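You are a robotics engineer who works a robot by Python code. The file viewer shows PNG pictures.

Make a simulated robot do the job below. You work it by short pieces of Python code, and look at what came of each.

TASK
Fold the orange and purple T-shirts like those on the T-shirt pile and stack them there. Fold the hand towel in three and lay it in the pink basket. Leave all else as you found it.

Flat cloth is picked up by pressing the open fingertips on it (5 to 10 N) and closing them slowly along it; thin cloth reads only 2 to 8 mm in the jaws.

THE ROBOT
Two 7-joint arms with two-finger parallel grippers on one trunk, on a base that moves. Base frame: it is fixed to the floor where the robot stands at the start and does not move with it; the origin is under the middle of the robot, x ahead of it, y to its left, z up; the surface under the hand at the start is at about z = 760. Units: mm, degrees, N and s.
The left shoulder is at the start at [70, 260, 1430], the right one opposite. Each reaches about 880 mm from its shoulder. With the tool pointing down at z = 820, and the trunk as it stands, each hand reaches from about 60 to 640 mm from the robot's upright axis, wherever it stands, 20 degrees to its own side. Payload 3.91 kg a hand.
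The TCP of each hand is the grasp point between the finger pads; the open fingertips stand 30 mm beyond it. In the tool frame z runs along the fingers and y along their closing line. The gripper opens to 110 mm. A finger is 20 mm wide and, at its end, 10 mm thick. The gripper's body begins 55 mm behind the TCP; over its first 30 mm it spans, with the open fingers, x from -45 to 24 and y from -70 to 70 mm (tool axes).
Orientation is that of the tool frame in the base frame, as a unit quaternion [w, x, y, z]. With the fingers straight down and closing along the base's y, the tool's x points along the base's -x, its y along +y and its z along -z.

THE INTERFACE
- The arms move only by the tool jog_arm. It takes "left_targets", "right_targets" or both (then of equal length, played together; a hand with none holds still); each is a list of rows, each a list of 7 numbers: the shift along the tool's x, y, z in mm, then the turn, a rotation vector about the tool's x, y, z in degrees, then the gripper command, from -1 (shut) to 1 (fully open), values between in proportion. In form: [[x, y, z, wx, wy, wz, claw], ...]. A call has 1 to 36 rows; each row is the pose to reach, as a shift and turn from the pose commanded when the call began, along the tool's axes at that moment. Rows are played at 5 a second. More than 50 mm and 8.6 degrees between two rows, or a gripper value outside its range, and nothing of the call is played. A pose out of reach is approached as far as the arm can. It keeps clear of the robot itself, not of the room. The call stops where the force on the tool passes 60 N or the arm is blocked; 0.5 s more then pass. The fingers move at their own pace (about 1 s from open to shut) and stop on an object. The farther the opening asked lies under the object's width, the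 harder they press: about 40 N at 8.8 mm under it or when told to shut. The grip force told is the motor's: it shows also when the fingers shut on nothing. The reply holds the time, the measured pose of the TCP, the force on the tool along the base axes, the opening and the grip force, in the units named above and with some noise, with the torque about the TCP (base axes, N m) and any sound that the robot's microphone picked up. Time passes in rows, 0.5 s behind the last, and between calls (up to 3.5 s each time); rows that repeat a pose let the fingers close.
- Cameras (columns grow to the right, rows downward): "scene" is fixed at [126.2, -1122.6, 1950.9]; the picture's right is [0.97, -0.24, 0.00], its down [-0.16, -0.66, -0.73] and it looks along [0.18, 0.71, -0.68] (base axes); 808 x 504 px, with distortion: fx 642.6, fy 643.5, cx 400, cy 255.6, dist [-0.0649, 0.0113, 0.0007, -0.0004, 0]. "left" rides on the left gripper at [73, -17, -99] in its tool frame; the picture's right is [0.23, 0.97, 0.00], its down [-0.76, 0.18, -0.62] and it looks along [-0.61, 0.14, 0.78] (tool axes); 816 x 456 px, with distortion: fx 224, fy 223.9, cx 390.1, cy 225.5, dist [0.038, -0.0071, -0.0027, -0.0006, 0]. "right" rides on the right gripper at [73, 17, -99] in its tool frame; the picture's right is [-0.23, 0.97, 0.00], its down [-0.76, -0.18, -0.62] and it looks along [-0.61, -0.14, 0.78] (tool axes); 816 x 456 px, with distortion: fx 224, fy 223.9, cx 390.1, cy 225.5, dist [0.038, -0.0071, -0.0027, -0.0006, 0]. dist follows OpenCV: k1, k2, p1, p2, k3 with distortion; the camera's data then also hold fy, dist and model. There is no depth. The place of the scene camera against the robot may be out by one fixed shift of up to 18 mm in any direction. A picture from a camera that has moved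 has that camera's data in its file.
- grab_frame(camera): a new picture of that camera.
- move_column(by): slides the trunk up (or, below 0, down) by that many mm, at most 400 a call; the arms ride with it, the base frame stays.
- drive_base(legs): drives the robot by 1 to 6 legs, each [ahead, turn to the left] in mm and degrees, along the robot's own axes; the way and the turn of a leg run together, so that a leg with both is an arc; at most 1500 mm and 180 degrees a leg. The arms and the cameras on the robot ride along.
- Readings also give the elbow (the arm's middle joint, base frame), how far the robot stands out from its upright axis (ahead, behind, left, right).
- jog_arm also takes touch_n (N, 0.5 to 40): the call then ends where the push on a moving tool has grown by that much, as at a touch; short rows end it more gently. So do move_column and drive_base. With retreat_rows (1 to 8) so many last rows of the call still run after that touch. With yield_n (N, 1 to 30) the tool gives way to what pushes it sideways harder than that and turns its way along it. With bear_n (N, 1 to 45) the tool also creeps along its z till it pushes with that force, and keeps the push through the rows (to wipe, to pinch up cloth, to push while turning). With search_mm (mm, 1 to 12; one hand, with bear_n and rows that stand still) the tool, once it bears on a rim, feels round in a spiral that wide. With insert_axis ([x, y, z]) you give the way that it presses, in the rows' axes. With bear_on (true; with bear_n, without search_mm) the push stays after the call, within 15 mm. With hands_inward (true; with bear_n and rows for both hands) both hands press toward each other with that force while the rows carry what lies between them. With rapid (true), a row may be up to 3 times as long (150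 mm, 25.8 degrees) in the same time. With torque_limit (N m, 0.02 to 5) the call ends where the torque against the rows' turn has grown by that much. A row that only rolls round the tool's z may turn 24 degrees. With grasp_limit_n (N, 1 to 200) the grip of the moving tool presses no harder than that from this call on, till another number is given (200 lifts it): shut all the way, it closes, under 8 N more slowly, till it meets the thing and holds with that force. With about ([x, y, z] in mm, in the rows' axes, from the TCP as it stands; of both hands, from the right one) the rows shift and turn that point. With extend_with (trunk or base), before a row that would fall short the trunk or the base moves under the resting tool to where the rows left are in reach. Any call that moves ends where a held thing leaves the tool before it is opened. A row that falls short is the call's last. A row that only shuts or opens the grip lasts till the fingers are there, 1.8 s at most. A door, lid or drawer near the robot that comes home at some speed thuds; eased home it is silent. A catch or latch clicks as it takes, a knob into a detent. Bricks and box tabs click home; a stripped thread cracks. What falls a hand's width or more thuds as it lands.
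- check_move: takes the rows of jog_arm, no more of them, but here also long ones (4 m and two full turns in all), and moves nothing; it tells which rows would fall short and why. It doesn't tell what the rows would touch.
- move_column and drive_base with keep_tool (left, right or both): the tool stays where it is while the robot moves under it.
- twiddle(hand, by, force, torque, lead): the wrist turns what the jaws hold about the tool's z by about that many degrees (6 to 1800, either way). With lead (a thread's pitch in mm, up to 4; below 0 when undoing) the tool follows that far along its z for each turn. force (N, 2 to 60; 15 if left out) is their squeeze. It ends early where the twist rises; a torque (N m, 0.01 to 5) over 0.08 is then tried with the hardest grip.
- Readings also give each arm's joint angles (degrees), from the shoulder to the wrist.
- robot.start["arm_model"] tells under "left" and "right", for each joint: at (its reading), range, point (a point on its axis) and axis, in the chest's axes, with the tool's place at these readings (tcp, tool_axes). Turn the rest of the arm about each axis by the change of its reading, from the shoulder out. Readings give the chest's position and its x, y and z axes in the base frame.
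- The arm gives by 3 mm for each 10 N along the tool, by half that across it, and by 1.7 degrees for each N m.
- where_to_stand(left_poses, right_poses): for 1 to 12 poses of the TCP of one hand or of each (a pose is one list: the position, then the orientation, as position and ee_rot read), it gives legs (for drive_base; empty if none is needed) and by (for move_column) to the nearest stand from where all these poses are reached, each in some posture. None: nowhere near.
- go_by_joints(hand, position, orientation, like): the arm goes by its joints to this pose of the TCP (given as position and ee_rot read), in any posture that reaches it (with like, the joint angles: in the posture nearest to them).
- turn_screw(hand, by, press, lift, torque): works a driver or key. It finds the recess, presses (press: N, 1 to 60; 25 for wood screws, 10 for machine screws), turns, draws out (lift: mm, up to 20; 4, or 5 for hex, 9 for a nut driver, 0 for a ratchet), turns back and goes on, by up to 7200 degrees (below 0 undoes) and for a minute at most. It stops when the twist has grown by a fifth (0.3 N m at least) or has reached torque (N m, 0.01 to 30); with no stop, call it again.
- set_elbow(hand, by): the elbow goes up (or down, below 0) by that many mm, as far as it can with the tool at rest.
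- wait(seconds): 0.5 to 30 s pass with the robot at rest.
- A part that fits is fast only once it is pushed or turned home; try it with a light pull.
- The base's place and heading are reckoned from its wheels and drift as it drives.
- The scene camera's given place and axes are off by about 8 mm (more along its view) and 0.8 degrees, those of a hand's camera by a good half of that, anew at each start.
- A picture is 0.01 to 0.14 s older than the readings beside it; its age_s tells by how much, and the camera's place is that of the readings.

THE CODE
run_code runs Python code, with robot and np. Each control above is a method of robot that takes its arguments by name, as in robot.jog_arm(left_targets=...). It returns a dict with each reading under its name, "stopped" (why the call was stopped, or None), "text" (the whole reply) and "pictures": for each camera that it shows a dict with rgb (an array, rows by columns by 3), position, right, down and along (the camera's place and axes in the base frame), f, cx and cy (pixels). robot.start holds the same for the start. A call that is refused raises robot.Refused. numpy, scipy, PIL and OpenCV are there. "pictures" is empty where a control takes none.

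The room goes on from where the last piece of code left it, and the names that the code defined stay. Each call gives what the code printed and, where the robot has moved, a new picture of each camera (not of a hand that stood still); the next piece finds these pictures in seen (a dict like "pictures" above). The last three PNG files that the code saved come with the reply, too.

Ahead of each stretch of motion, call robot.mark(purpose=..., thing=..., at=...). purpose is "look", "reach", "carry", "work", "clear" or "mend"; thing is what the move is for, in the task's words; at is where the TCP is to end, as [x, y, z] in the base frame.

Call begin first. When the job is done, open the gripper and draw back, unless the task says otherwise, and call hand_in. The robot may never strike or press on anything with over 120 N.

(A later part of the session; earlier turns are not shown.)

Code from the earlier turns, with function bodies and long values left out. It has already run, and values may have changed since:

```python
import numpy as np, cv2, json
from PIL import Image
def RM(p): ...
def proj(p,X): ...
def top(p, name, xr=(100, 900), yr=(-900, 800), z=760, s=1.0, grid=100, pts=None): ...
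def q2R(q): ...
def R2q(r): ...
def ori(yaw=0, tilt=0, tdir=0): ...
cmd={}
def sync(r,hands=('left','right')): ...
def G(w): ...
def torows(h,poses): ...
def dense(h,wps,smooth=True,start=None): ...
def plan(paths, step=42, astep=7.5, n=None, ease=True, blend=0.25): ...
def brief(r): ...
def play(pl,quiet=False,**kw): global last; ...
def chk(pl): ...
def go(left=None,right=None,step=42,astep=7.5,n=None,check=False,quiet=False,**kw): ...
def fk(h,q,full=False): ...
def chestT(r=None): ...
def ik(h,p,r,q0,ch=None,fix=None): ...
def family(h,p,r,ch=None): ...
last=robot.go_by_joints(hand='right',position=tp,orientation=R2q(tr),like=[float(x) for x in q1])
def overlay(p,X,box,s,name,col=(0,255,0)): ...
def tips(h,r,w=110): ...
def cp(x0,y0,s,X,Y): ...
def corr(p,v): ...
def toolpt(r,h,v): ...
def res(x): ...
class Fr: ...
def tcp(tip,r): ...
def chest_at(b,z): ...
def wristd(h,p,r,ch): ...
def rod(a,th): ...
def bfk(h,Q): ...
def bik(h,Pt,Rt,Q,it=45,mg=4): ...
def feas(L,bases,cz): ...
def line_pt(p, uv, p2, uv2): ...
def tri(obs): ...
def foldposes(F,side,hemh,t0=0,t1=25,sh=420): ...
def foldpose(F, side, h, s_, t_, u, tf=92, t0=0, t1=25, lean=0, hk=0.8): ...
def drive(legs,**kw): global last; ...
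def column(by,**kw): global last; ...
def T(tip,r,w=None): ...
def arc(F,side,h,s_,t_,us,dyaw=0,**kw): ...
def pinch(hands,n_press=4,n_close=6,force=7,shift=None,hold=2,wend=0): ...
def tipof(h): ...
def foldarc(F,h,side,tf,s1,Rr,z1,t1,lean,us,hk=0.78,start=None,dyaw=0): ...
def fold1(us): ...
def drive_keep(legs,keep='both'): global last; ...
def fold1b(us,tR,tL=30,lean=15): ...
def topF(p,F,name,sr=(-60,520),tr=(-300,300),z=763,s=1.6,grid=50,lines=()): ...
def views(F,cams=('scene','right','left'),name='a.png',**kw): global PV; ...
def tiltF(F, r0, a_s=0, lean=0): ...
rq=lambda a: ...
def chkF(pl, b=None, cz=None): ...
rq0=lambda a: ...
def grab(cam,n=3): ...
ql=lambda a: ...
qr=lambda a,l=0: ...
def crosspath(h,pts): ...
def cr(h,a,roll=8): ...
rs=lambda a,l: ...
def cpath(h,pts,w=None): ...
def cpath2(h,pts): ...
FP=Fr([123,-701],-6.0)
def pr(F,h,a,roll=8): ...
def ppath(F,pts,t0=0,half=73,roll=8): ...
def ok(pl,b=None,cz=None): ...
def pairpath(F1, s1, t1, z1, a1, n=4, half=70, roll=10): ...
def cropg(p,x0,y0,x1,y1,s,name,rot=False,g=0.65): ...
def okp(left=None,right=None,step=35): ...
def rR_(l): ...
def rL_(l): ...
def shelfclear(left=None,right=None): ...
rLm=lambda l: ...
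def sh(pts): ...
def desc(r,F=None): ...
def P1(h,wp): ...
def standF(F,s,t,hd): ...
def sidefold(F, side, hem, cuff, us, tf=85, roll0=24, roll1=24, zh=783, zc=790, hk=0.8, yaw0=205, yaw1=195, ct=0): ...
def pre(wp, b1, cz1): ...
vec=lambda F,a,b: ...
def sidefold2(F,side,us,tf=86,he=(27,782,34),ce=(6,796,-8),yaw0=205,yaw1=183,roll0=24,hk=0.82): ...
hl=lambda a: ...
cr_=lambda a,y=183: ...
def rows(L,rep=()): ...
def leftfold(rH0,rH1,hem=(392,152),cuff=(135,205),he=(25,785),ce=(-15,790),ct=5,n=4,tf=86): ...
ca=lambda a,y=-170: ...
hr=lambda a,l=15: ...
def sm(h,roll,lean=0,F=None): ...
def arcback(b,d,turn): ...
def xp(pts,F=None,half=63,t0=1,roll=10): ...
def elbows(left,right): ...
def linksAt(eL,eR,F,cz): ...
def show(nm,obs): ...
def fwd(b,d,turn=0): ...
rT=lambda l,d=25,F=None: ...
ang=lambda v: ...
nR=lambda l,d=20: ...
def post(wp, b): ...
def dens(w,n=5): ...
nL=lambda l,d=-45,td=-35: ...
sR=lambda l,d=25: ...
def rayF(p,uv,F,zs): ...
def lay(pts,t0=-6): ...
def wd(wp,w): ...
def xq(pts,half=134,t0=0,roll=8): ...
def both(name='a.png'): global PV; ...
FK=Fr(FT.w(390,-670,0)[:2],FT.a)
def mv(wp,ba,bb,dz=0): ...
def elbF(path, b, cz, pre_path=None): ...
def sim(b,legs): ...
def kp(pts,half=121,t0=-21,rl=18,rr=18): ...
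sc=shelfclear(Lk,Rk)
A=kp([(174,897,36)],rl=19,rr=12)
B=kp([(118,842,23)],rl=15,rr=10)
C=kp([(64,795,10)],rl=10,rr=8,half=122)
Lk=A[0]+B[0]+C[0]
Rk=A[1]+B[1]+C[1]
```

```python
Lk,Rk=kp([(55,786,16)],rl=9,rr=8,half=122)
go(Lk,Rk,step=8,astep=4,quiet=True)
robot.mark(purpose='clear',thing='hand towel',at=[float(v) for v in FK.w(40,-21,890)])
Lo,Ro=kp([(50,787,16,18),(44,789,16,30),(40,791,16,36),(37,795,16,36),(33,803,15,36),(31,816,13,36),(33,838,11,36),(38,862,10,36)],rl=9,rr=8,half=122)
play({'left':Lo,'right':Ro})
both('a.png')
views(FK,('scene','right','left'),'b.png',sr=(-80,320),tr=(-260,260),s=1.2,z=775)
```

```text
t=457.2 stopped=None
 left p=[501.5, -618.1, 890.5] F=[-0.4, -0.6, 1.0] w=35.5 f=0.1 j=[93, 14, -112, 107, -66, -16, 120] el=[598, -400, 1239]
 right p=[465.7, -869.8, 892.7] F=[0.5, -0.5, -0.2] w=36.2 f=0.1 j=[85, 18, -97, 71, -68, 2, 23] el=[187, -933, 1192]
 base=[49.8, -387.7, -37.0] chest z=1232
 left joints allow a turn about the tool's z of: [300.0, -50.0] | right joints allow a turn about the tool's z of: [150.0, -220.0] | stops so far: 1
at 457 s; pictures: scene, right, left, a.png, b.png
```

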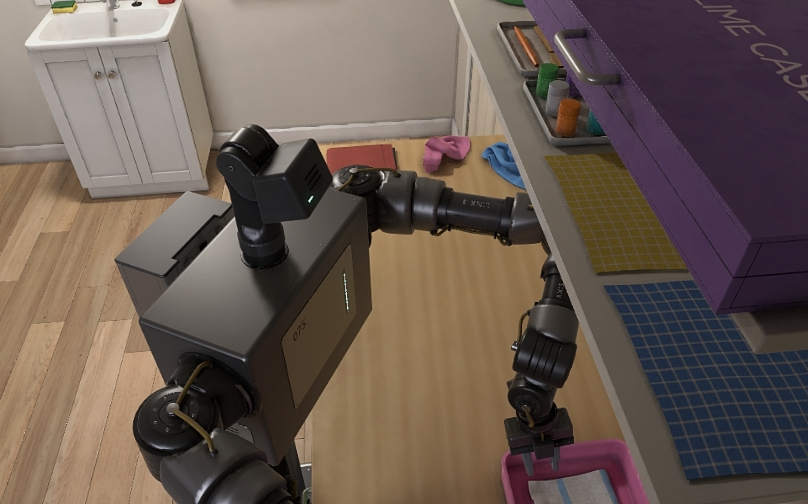

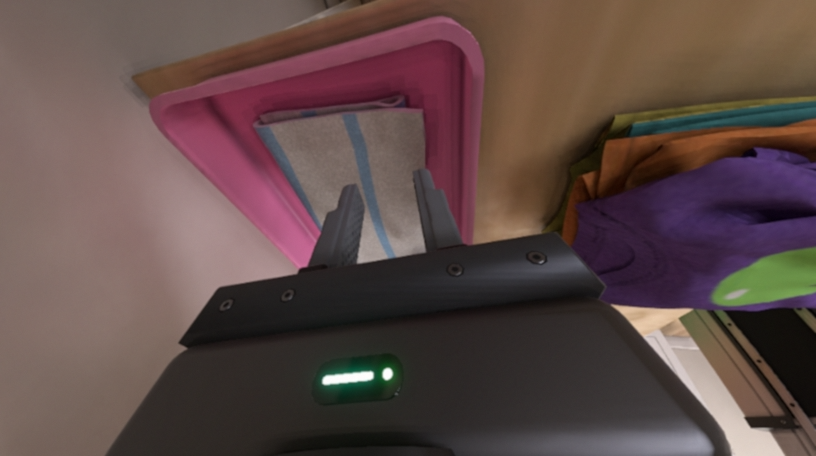

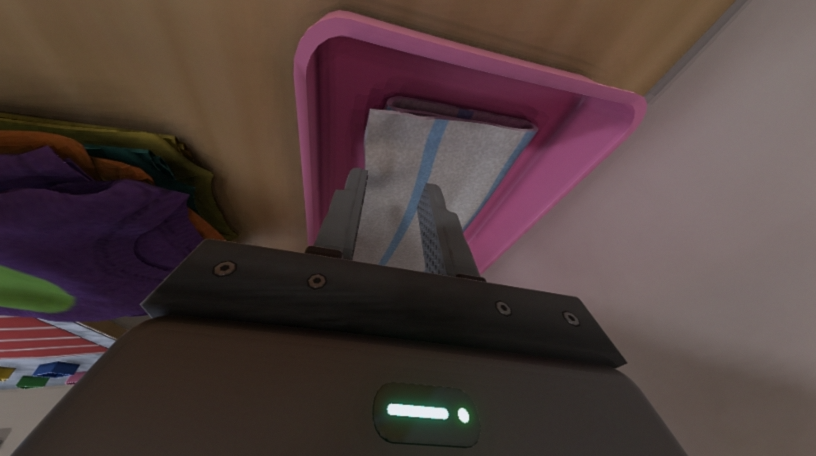

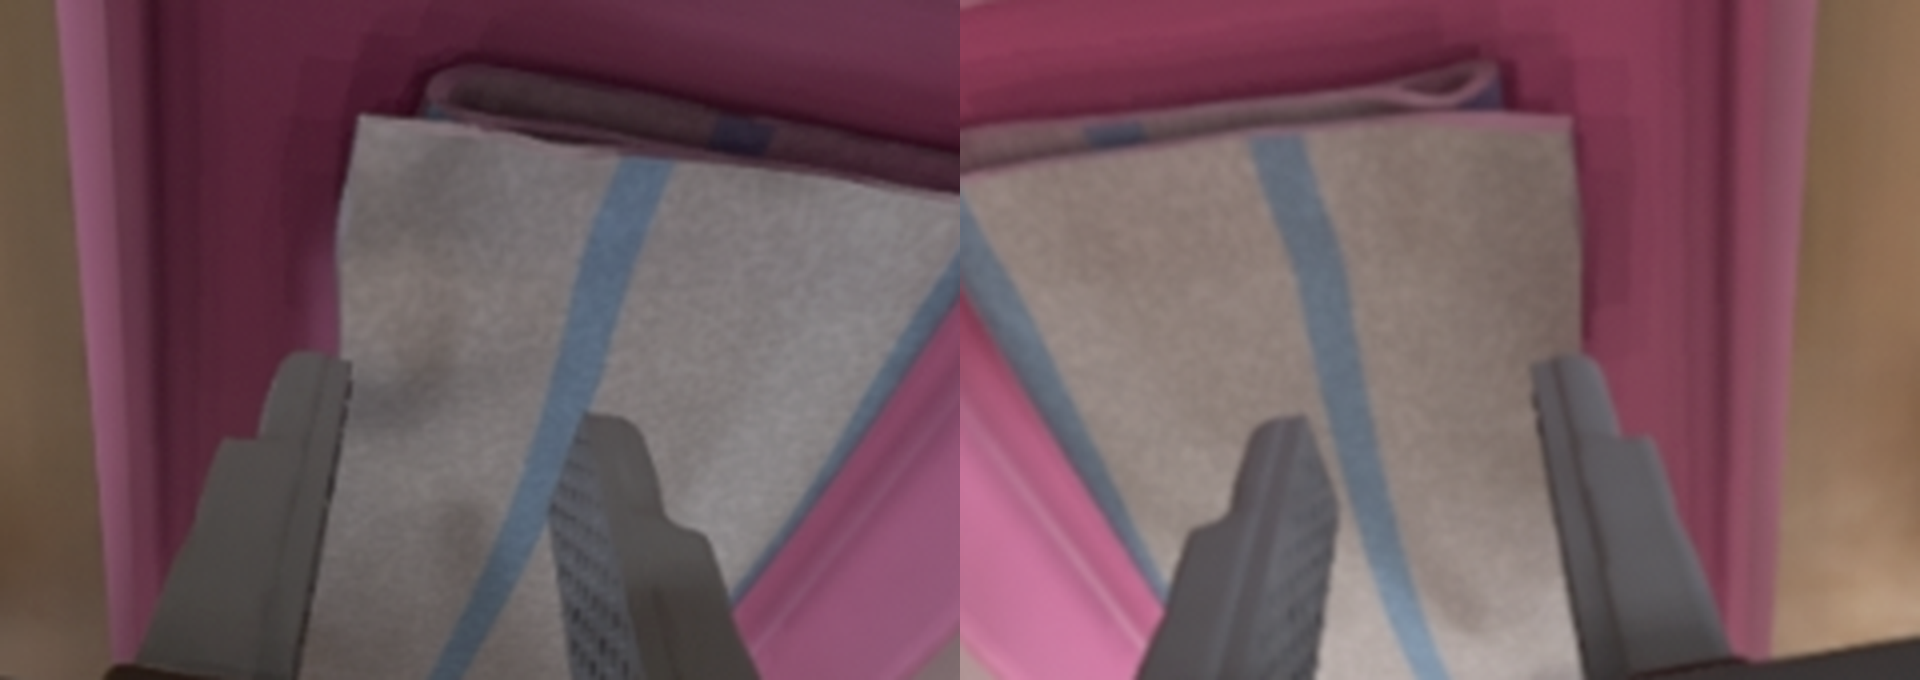

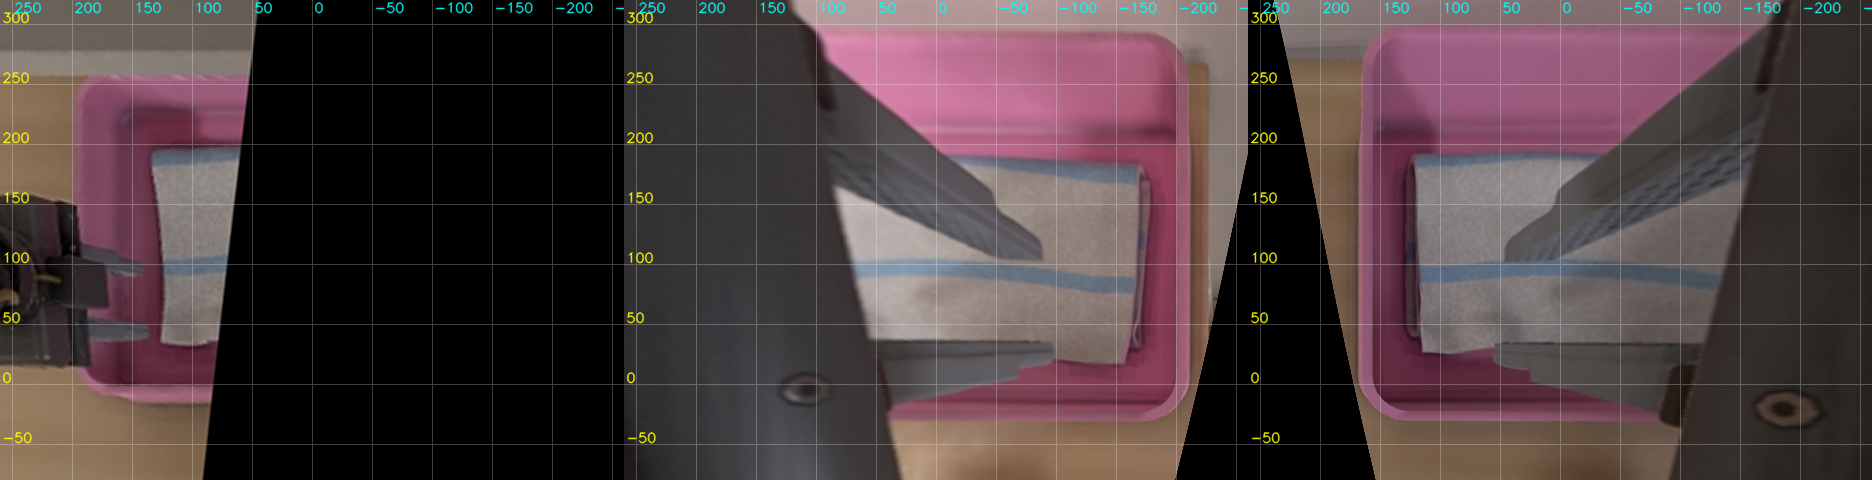

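```python
PV={c:grab(c) for c in ('scene','left','right')}
cropg(PV['right'],520,70,816,340,4,'r.png',g=0.6)
cropg(PV['left'],0,80,280,350,4,'l.png',g=0.55)
views(FP,('right','left'),'b.png',sr=(-60,280),tr=(-170,170),s=2.2,z=850)
```

```text
at 457 s; pictures: r.png, l.png, b.png
```

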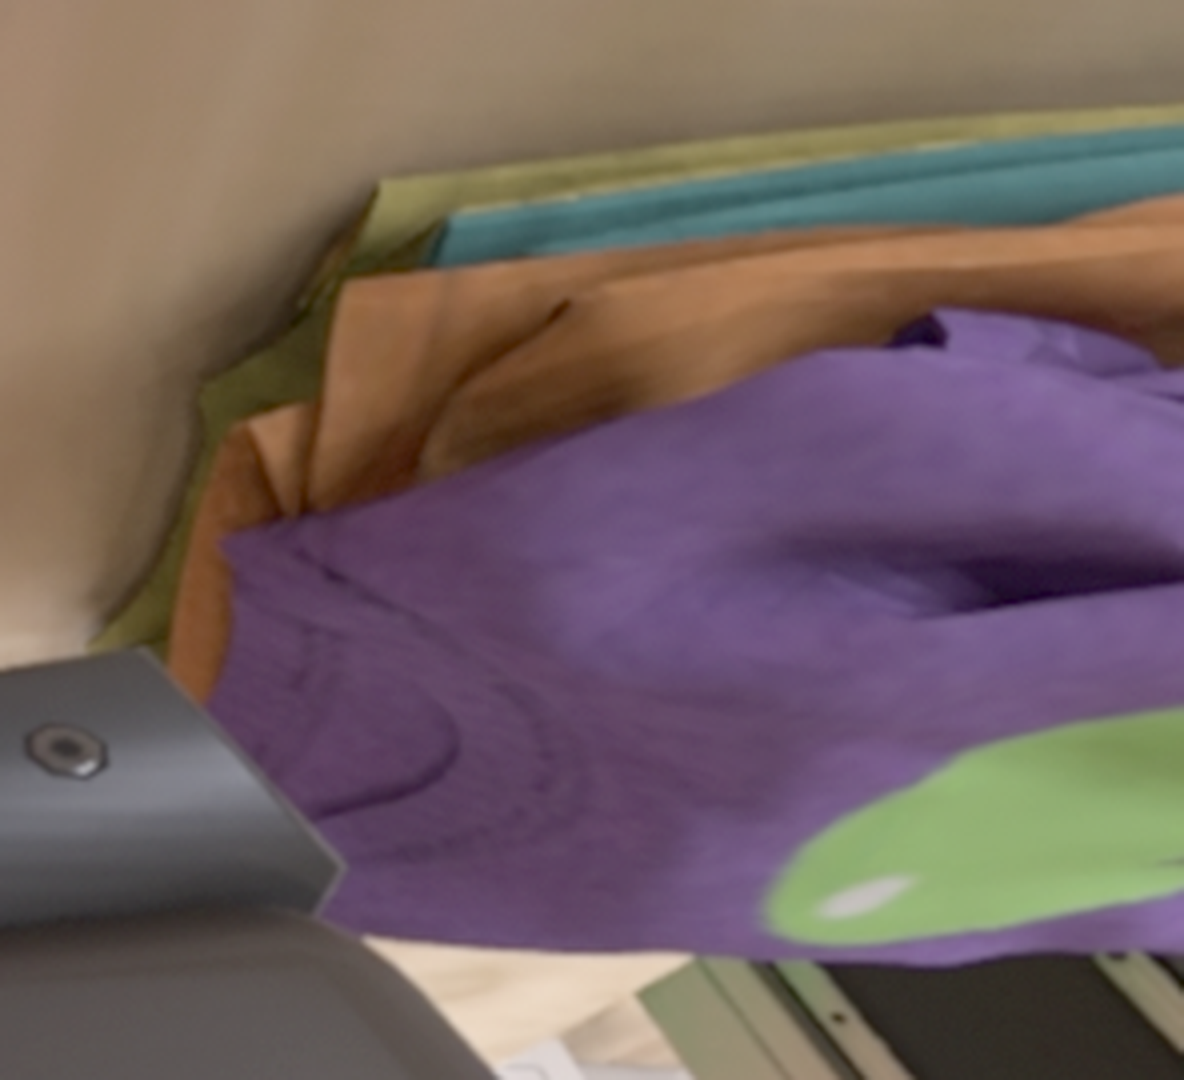

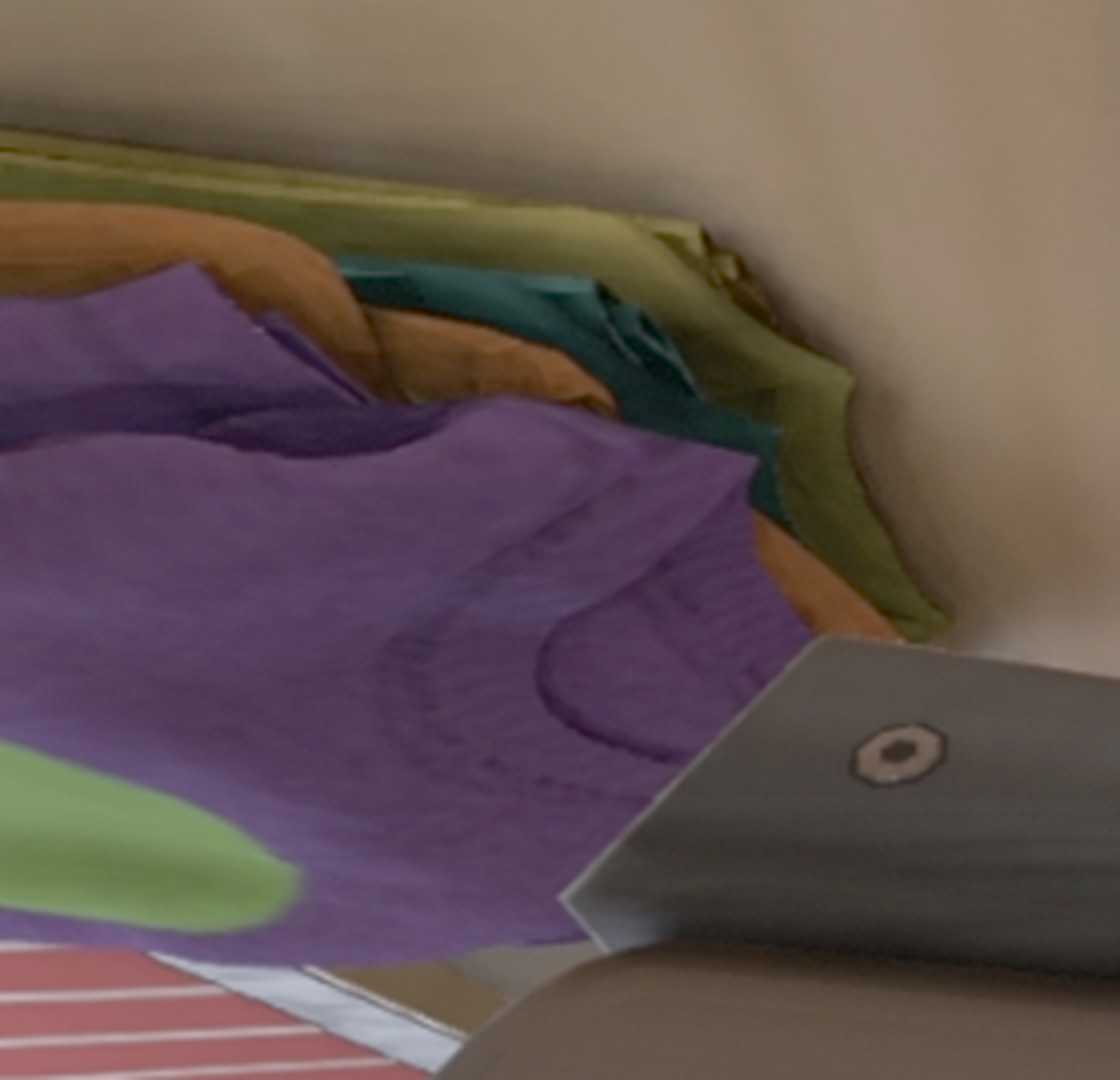

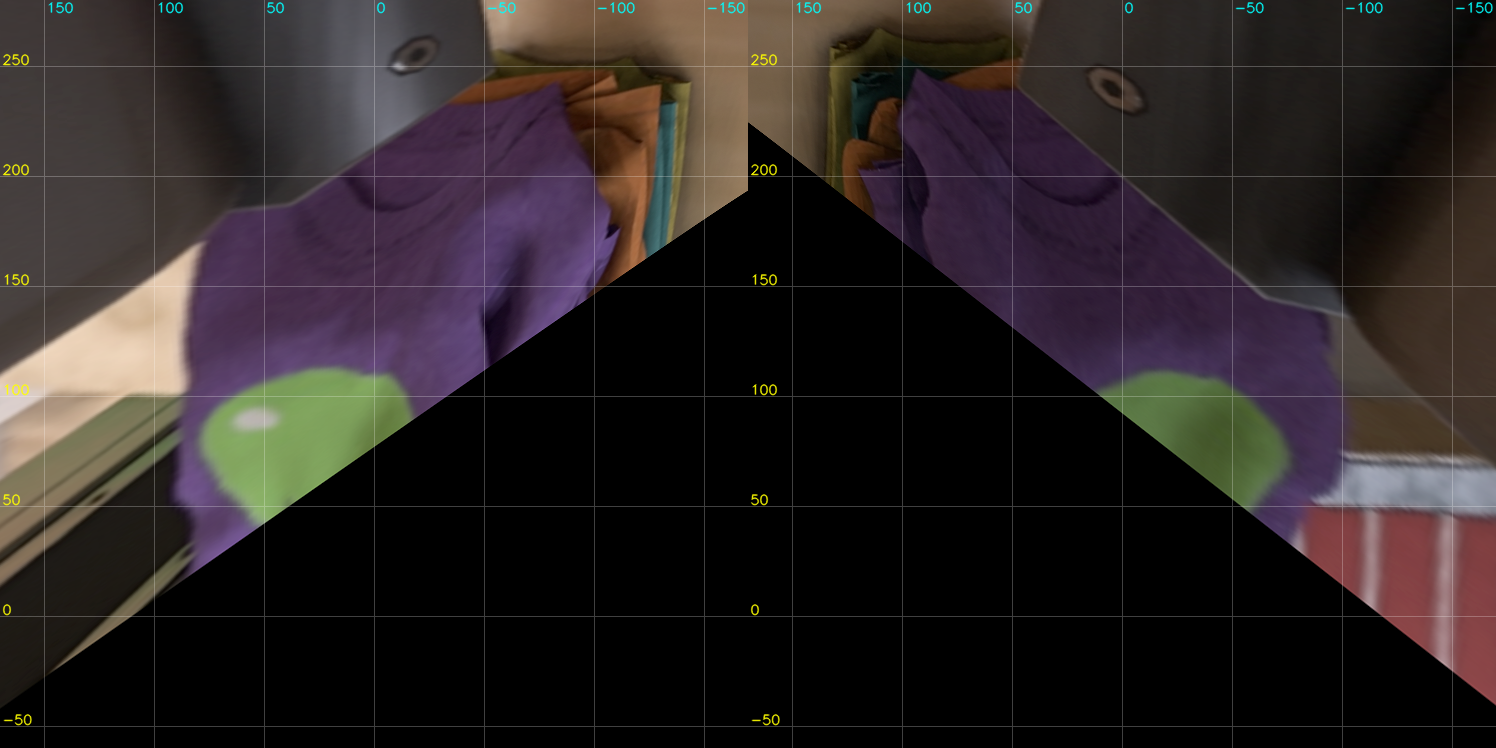

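```python
Lk,Rk=kp([(30,935,22,90)],rl=14,rr=8,half=125)
print(okp(Lk,Rk),shelfclear(Lk,Rk))
b=sim(last['robot x, y, heading'],[[-270,26]])[0]
end=mv(Rk[0],last['robot x, y, heading'],b)[0]; print(np.round(b),end.round())
robot.mark(purpose='clear',thing='hand towel',at=[float(v) for v in end])
go(Lk,Rk,step=30)
PV={c:grab(c) for c in ('scene','left','right')}
views(FK,('right','left'),'b.png',sr=(-80,320),tr=(-260,260),s=1.6,z=775)
```

```text
ok {'left': 20, 'right': 122}
[-195. -279.  -11.] [ 377. -537.  963.]
t=458.6 stopped=None
 left p=[489.1, -611.1, 963.1] F=[0.6, -0.8, 0.0] w=89.9 f=0.0 j=[104, 9, -114, 122, -71, -24, 138] el=[574, -421, 1314]
 right p=[451.7, -870.1, 962.2] F=[-0.1, 1.0, 0.3] w=90.4 f=0.0 j=[89, 29, -92, 92, -64, -6, 31] el=[130, -975, 1224]
 base=[49.8, -387.7, -37.0] chest z=1232
 left joints allow a turn about the tool's z of: [310.0, -30.0] | right joints allow a turn about the tool's z of: [150.0, -220.0] | stops so far: 1
at 459 s; pictures: scene, right, left, b.png
```

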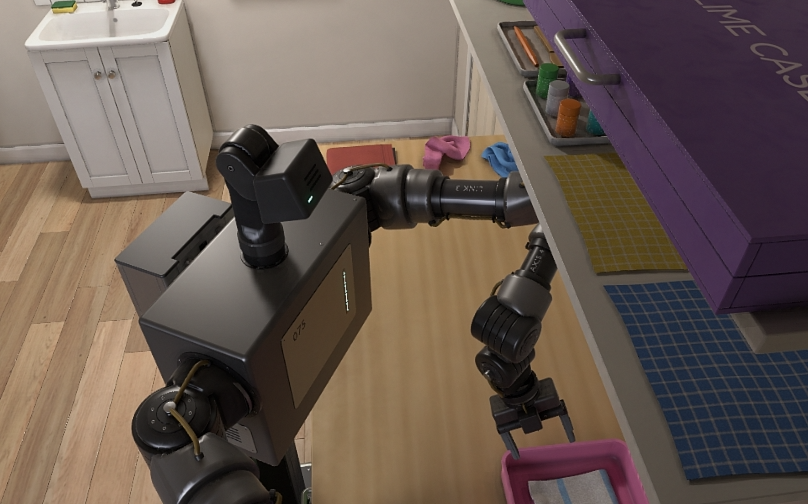

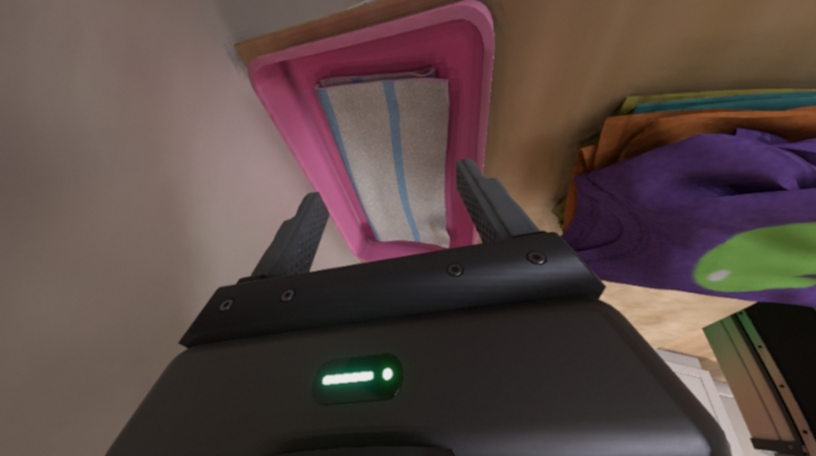

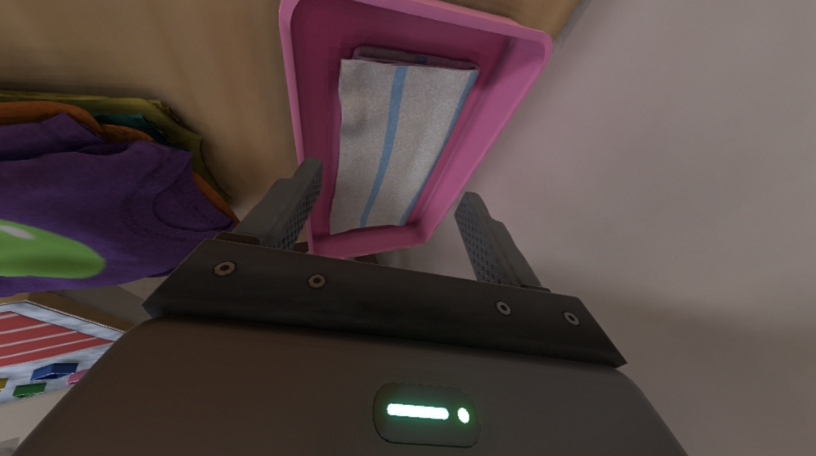

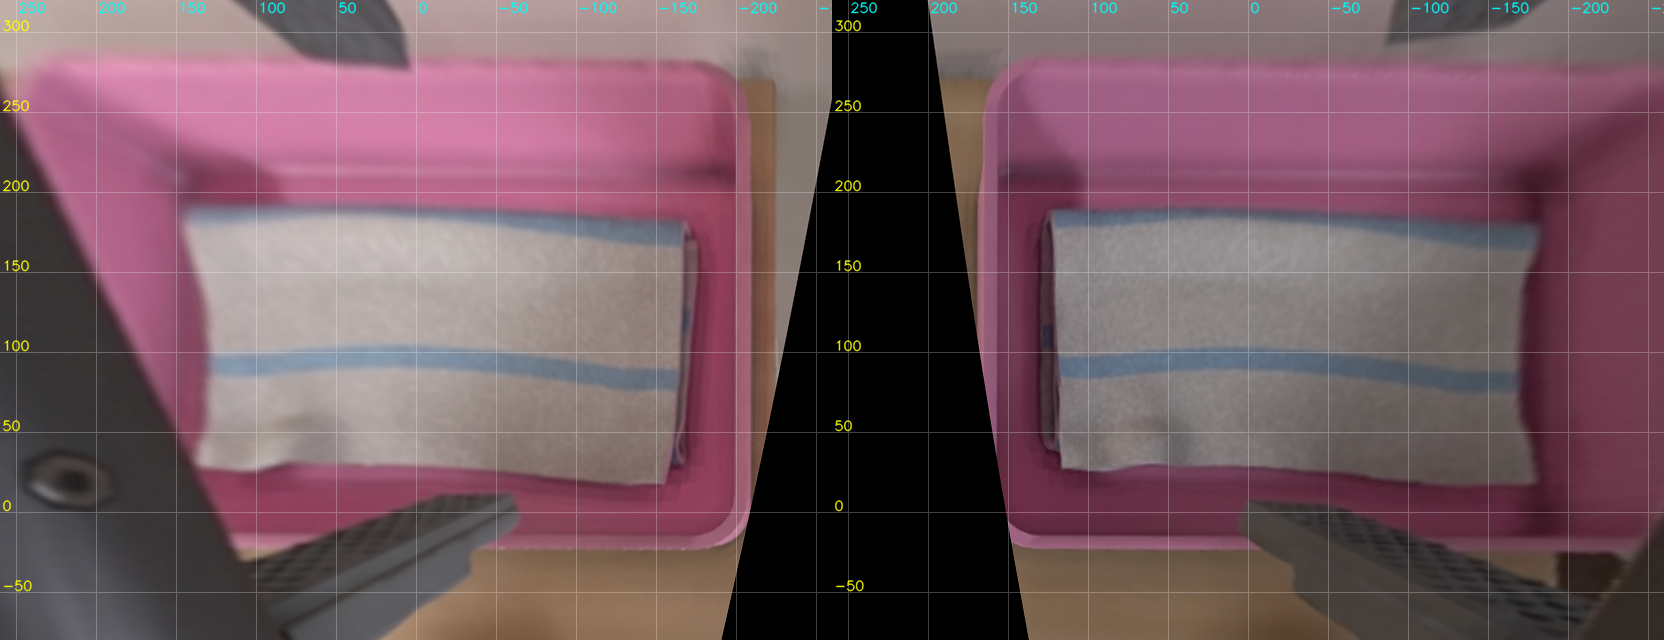

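```python
last=robot.set_elbow(hand='left',by=-55); sync(last); brief(last)
if last['left_elbow'][2]<1290:
    drive([[-270,26]])
    print(tipof('left'),tipof('right'))
```

```text
t=459.5 stopped=None
 left p=[488.7, -610.8, 963.8] F=[-0.2, 0.5, 0.5] w=89.9 f=0.1 j=[96, 12, -103, 121, -83, -26, 136] el=[589, -405, 1265]
 right p=[451.0, -870.0, 962.8] F=[0.1, 0.4, 0.0] w=90.4 f=0.1 j=[88, 29, -92, 92, -64, -6, 31] el=[130, -975, 1224]
 base=[49.8, -387.7, -37.0] chest z=1234
 stops so far: 1
t=462.1 stopped=None
 left p=[294.8, -283.5, 964.4] F=[0.8, 0.2, 0.5] w=89.9 f=0.2 j=[96, 12, -103, 121, -83, -26, 136] el=[296, -62, 1265]
 right p=[374.8, -533.9, 961.9] F=[-0.2, -0.2, 0.0] w=90.4 f=0.1 j=[88, 29, -92, 92, -64, -6, 31] el=[132, -768, 1222]
 base=[-197.9, -275.2, -10.7] chest z=1233
 stops so far: 1
[ 307.28062256 -286.92208973  937.3348312 ] [ 383.99547203 -526.58791691  934.29607392]
at 462 s; pictures: scene, right, left
```

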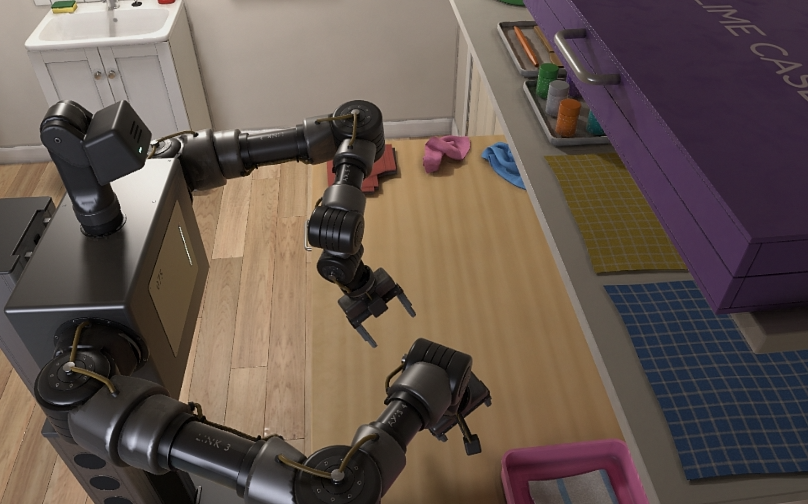

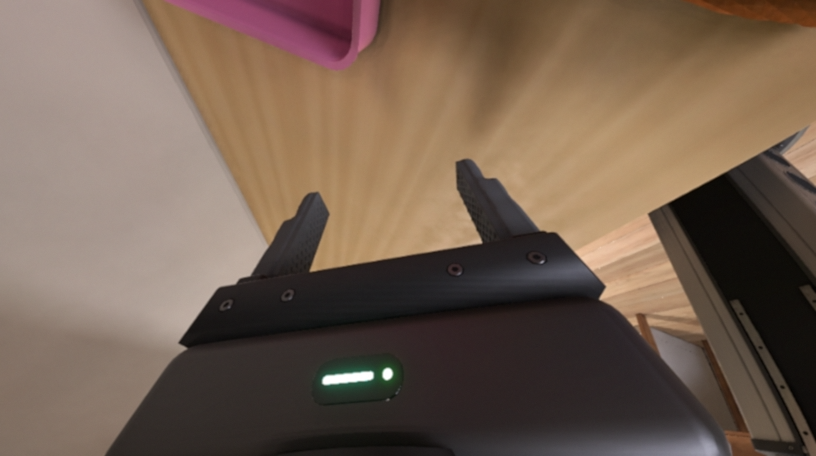

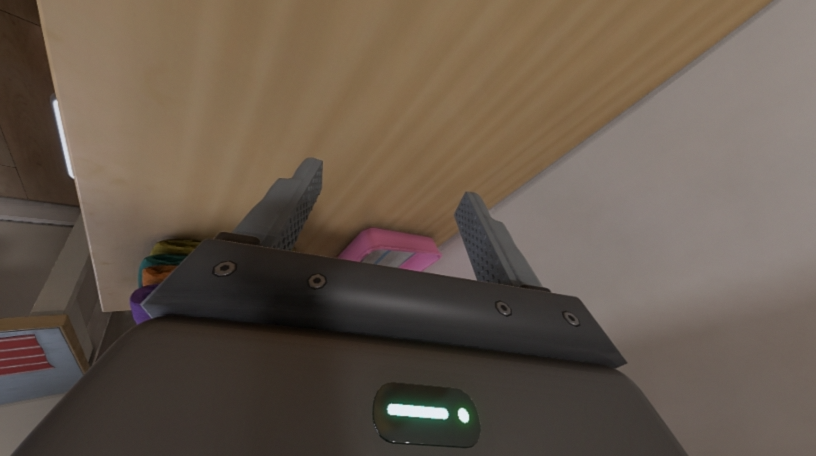

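```python
a=robot.start['pictures']['scene']['rgb']; b=grab('scene')['rgb']
Image.fromarray(np.hstack([a[:,280:],b[:,280:]])).resize((1584,756),Image.LANCZOS).save('c.png')
p=grab('left'); cropg(p,60,200,260,350,5,'l.png',g=0.6)
```

```text
at 462 s; pictures: c.png, l.png
```

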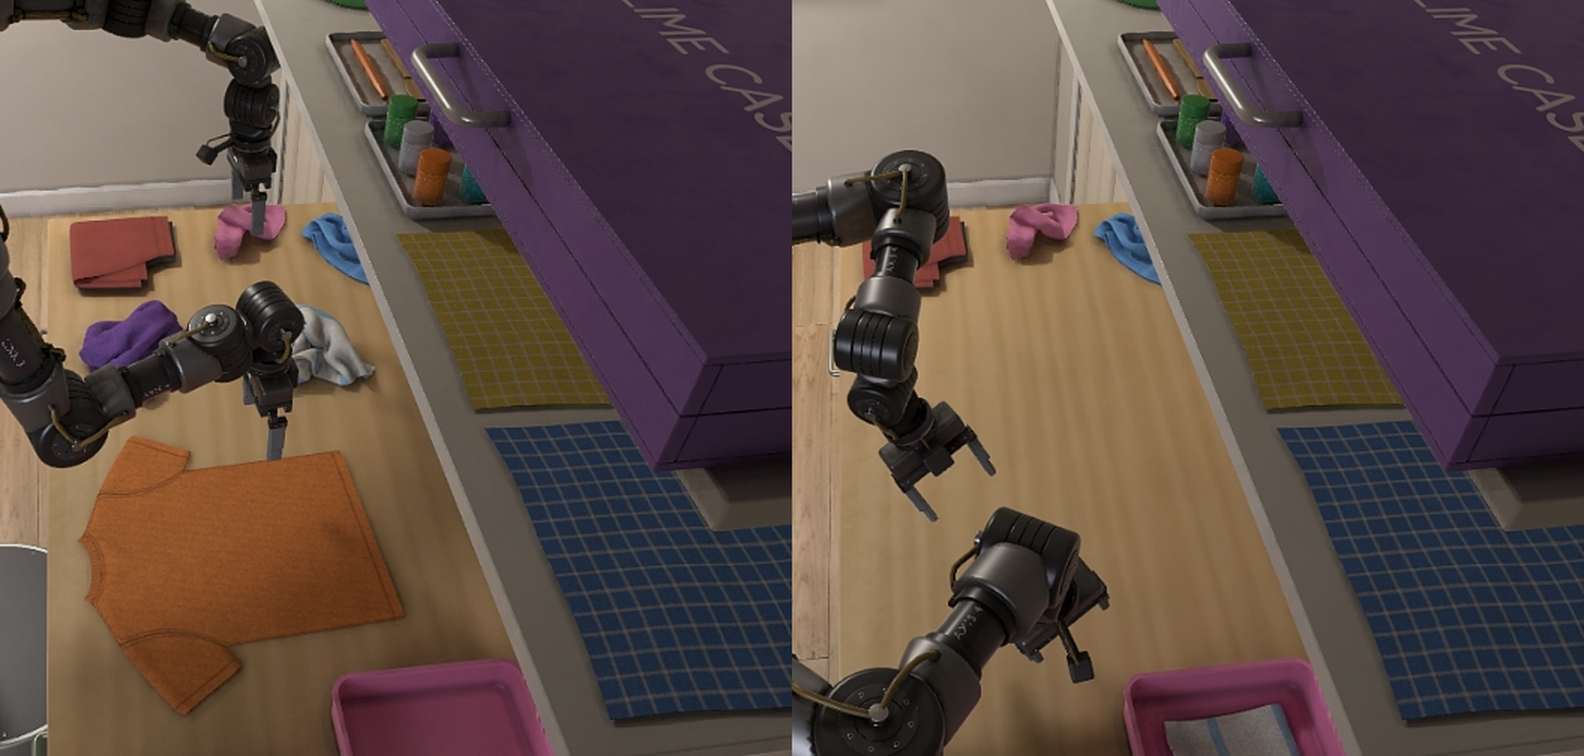

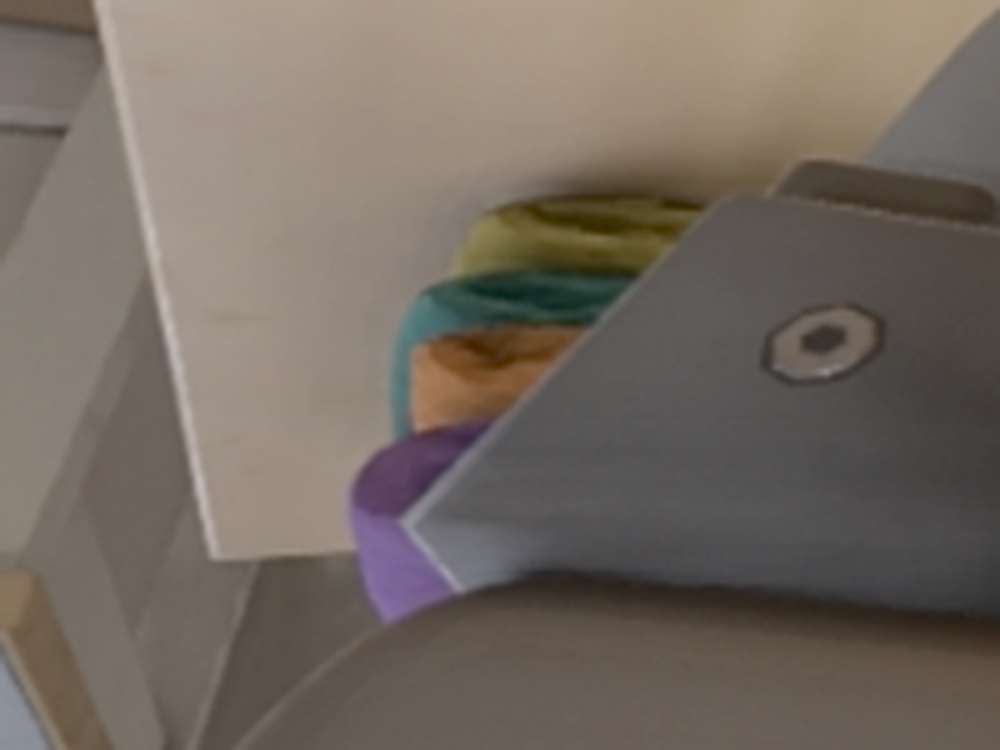

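Request:
hand_in()

```text
Handed in.
```

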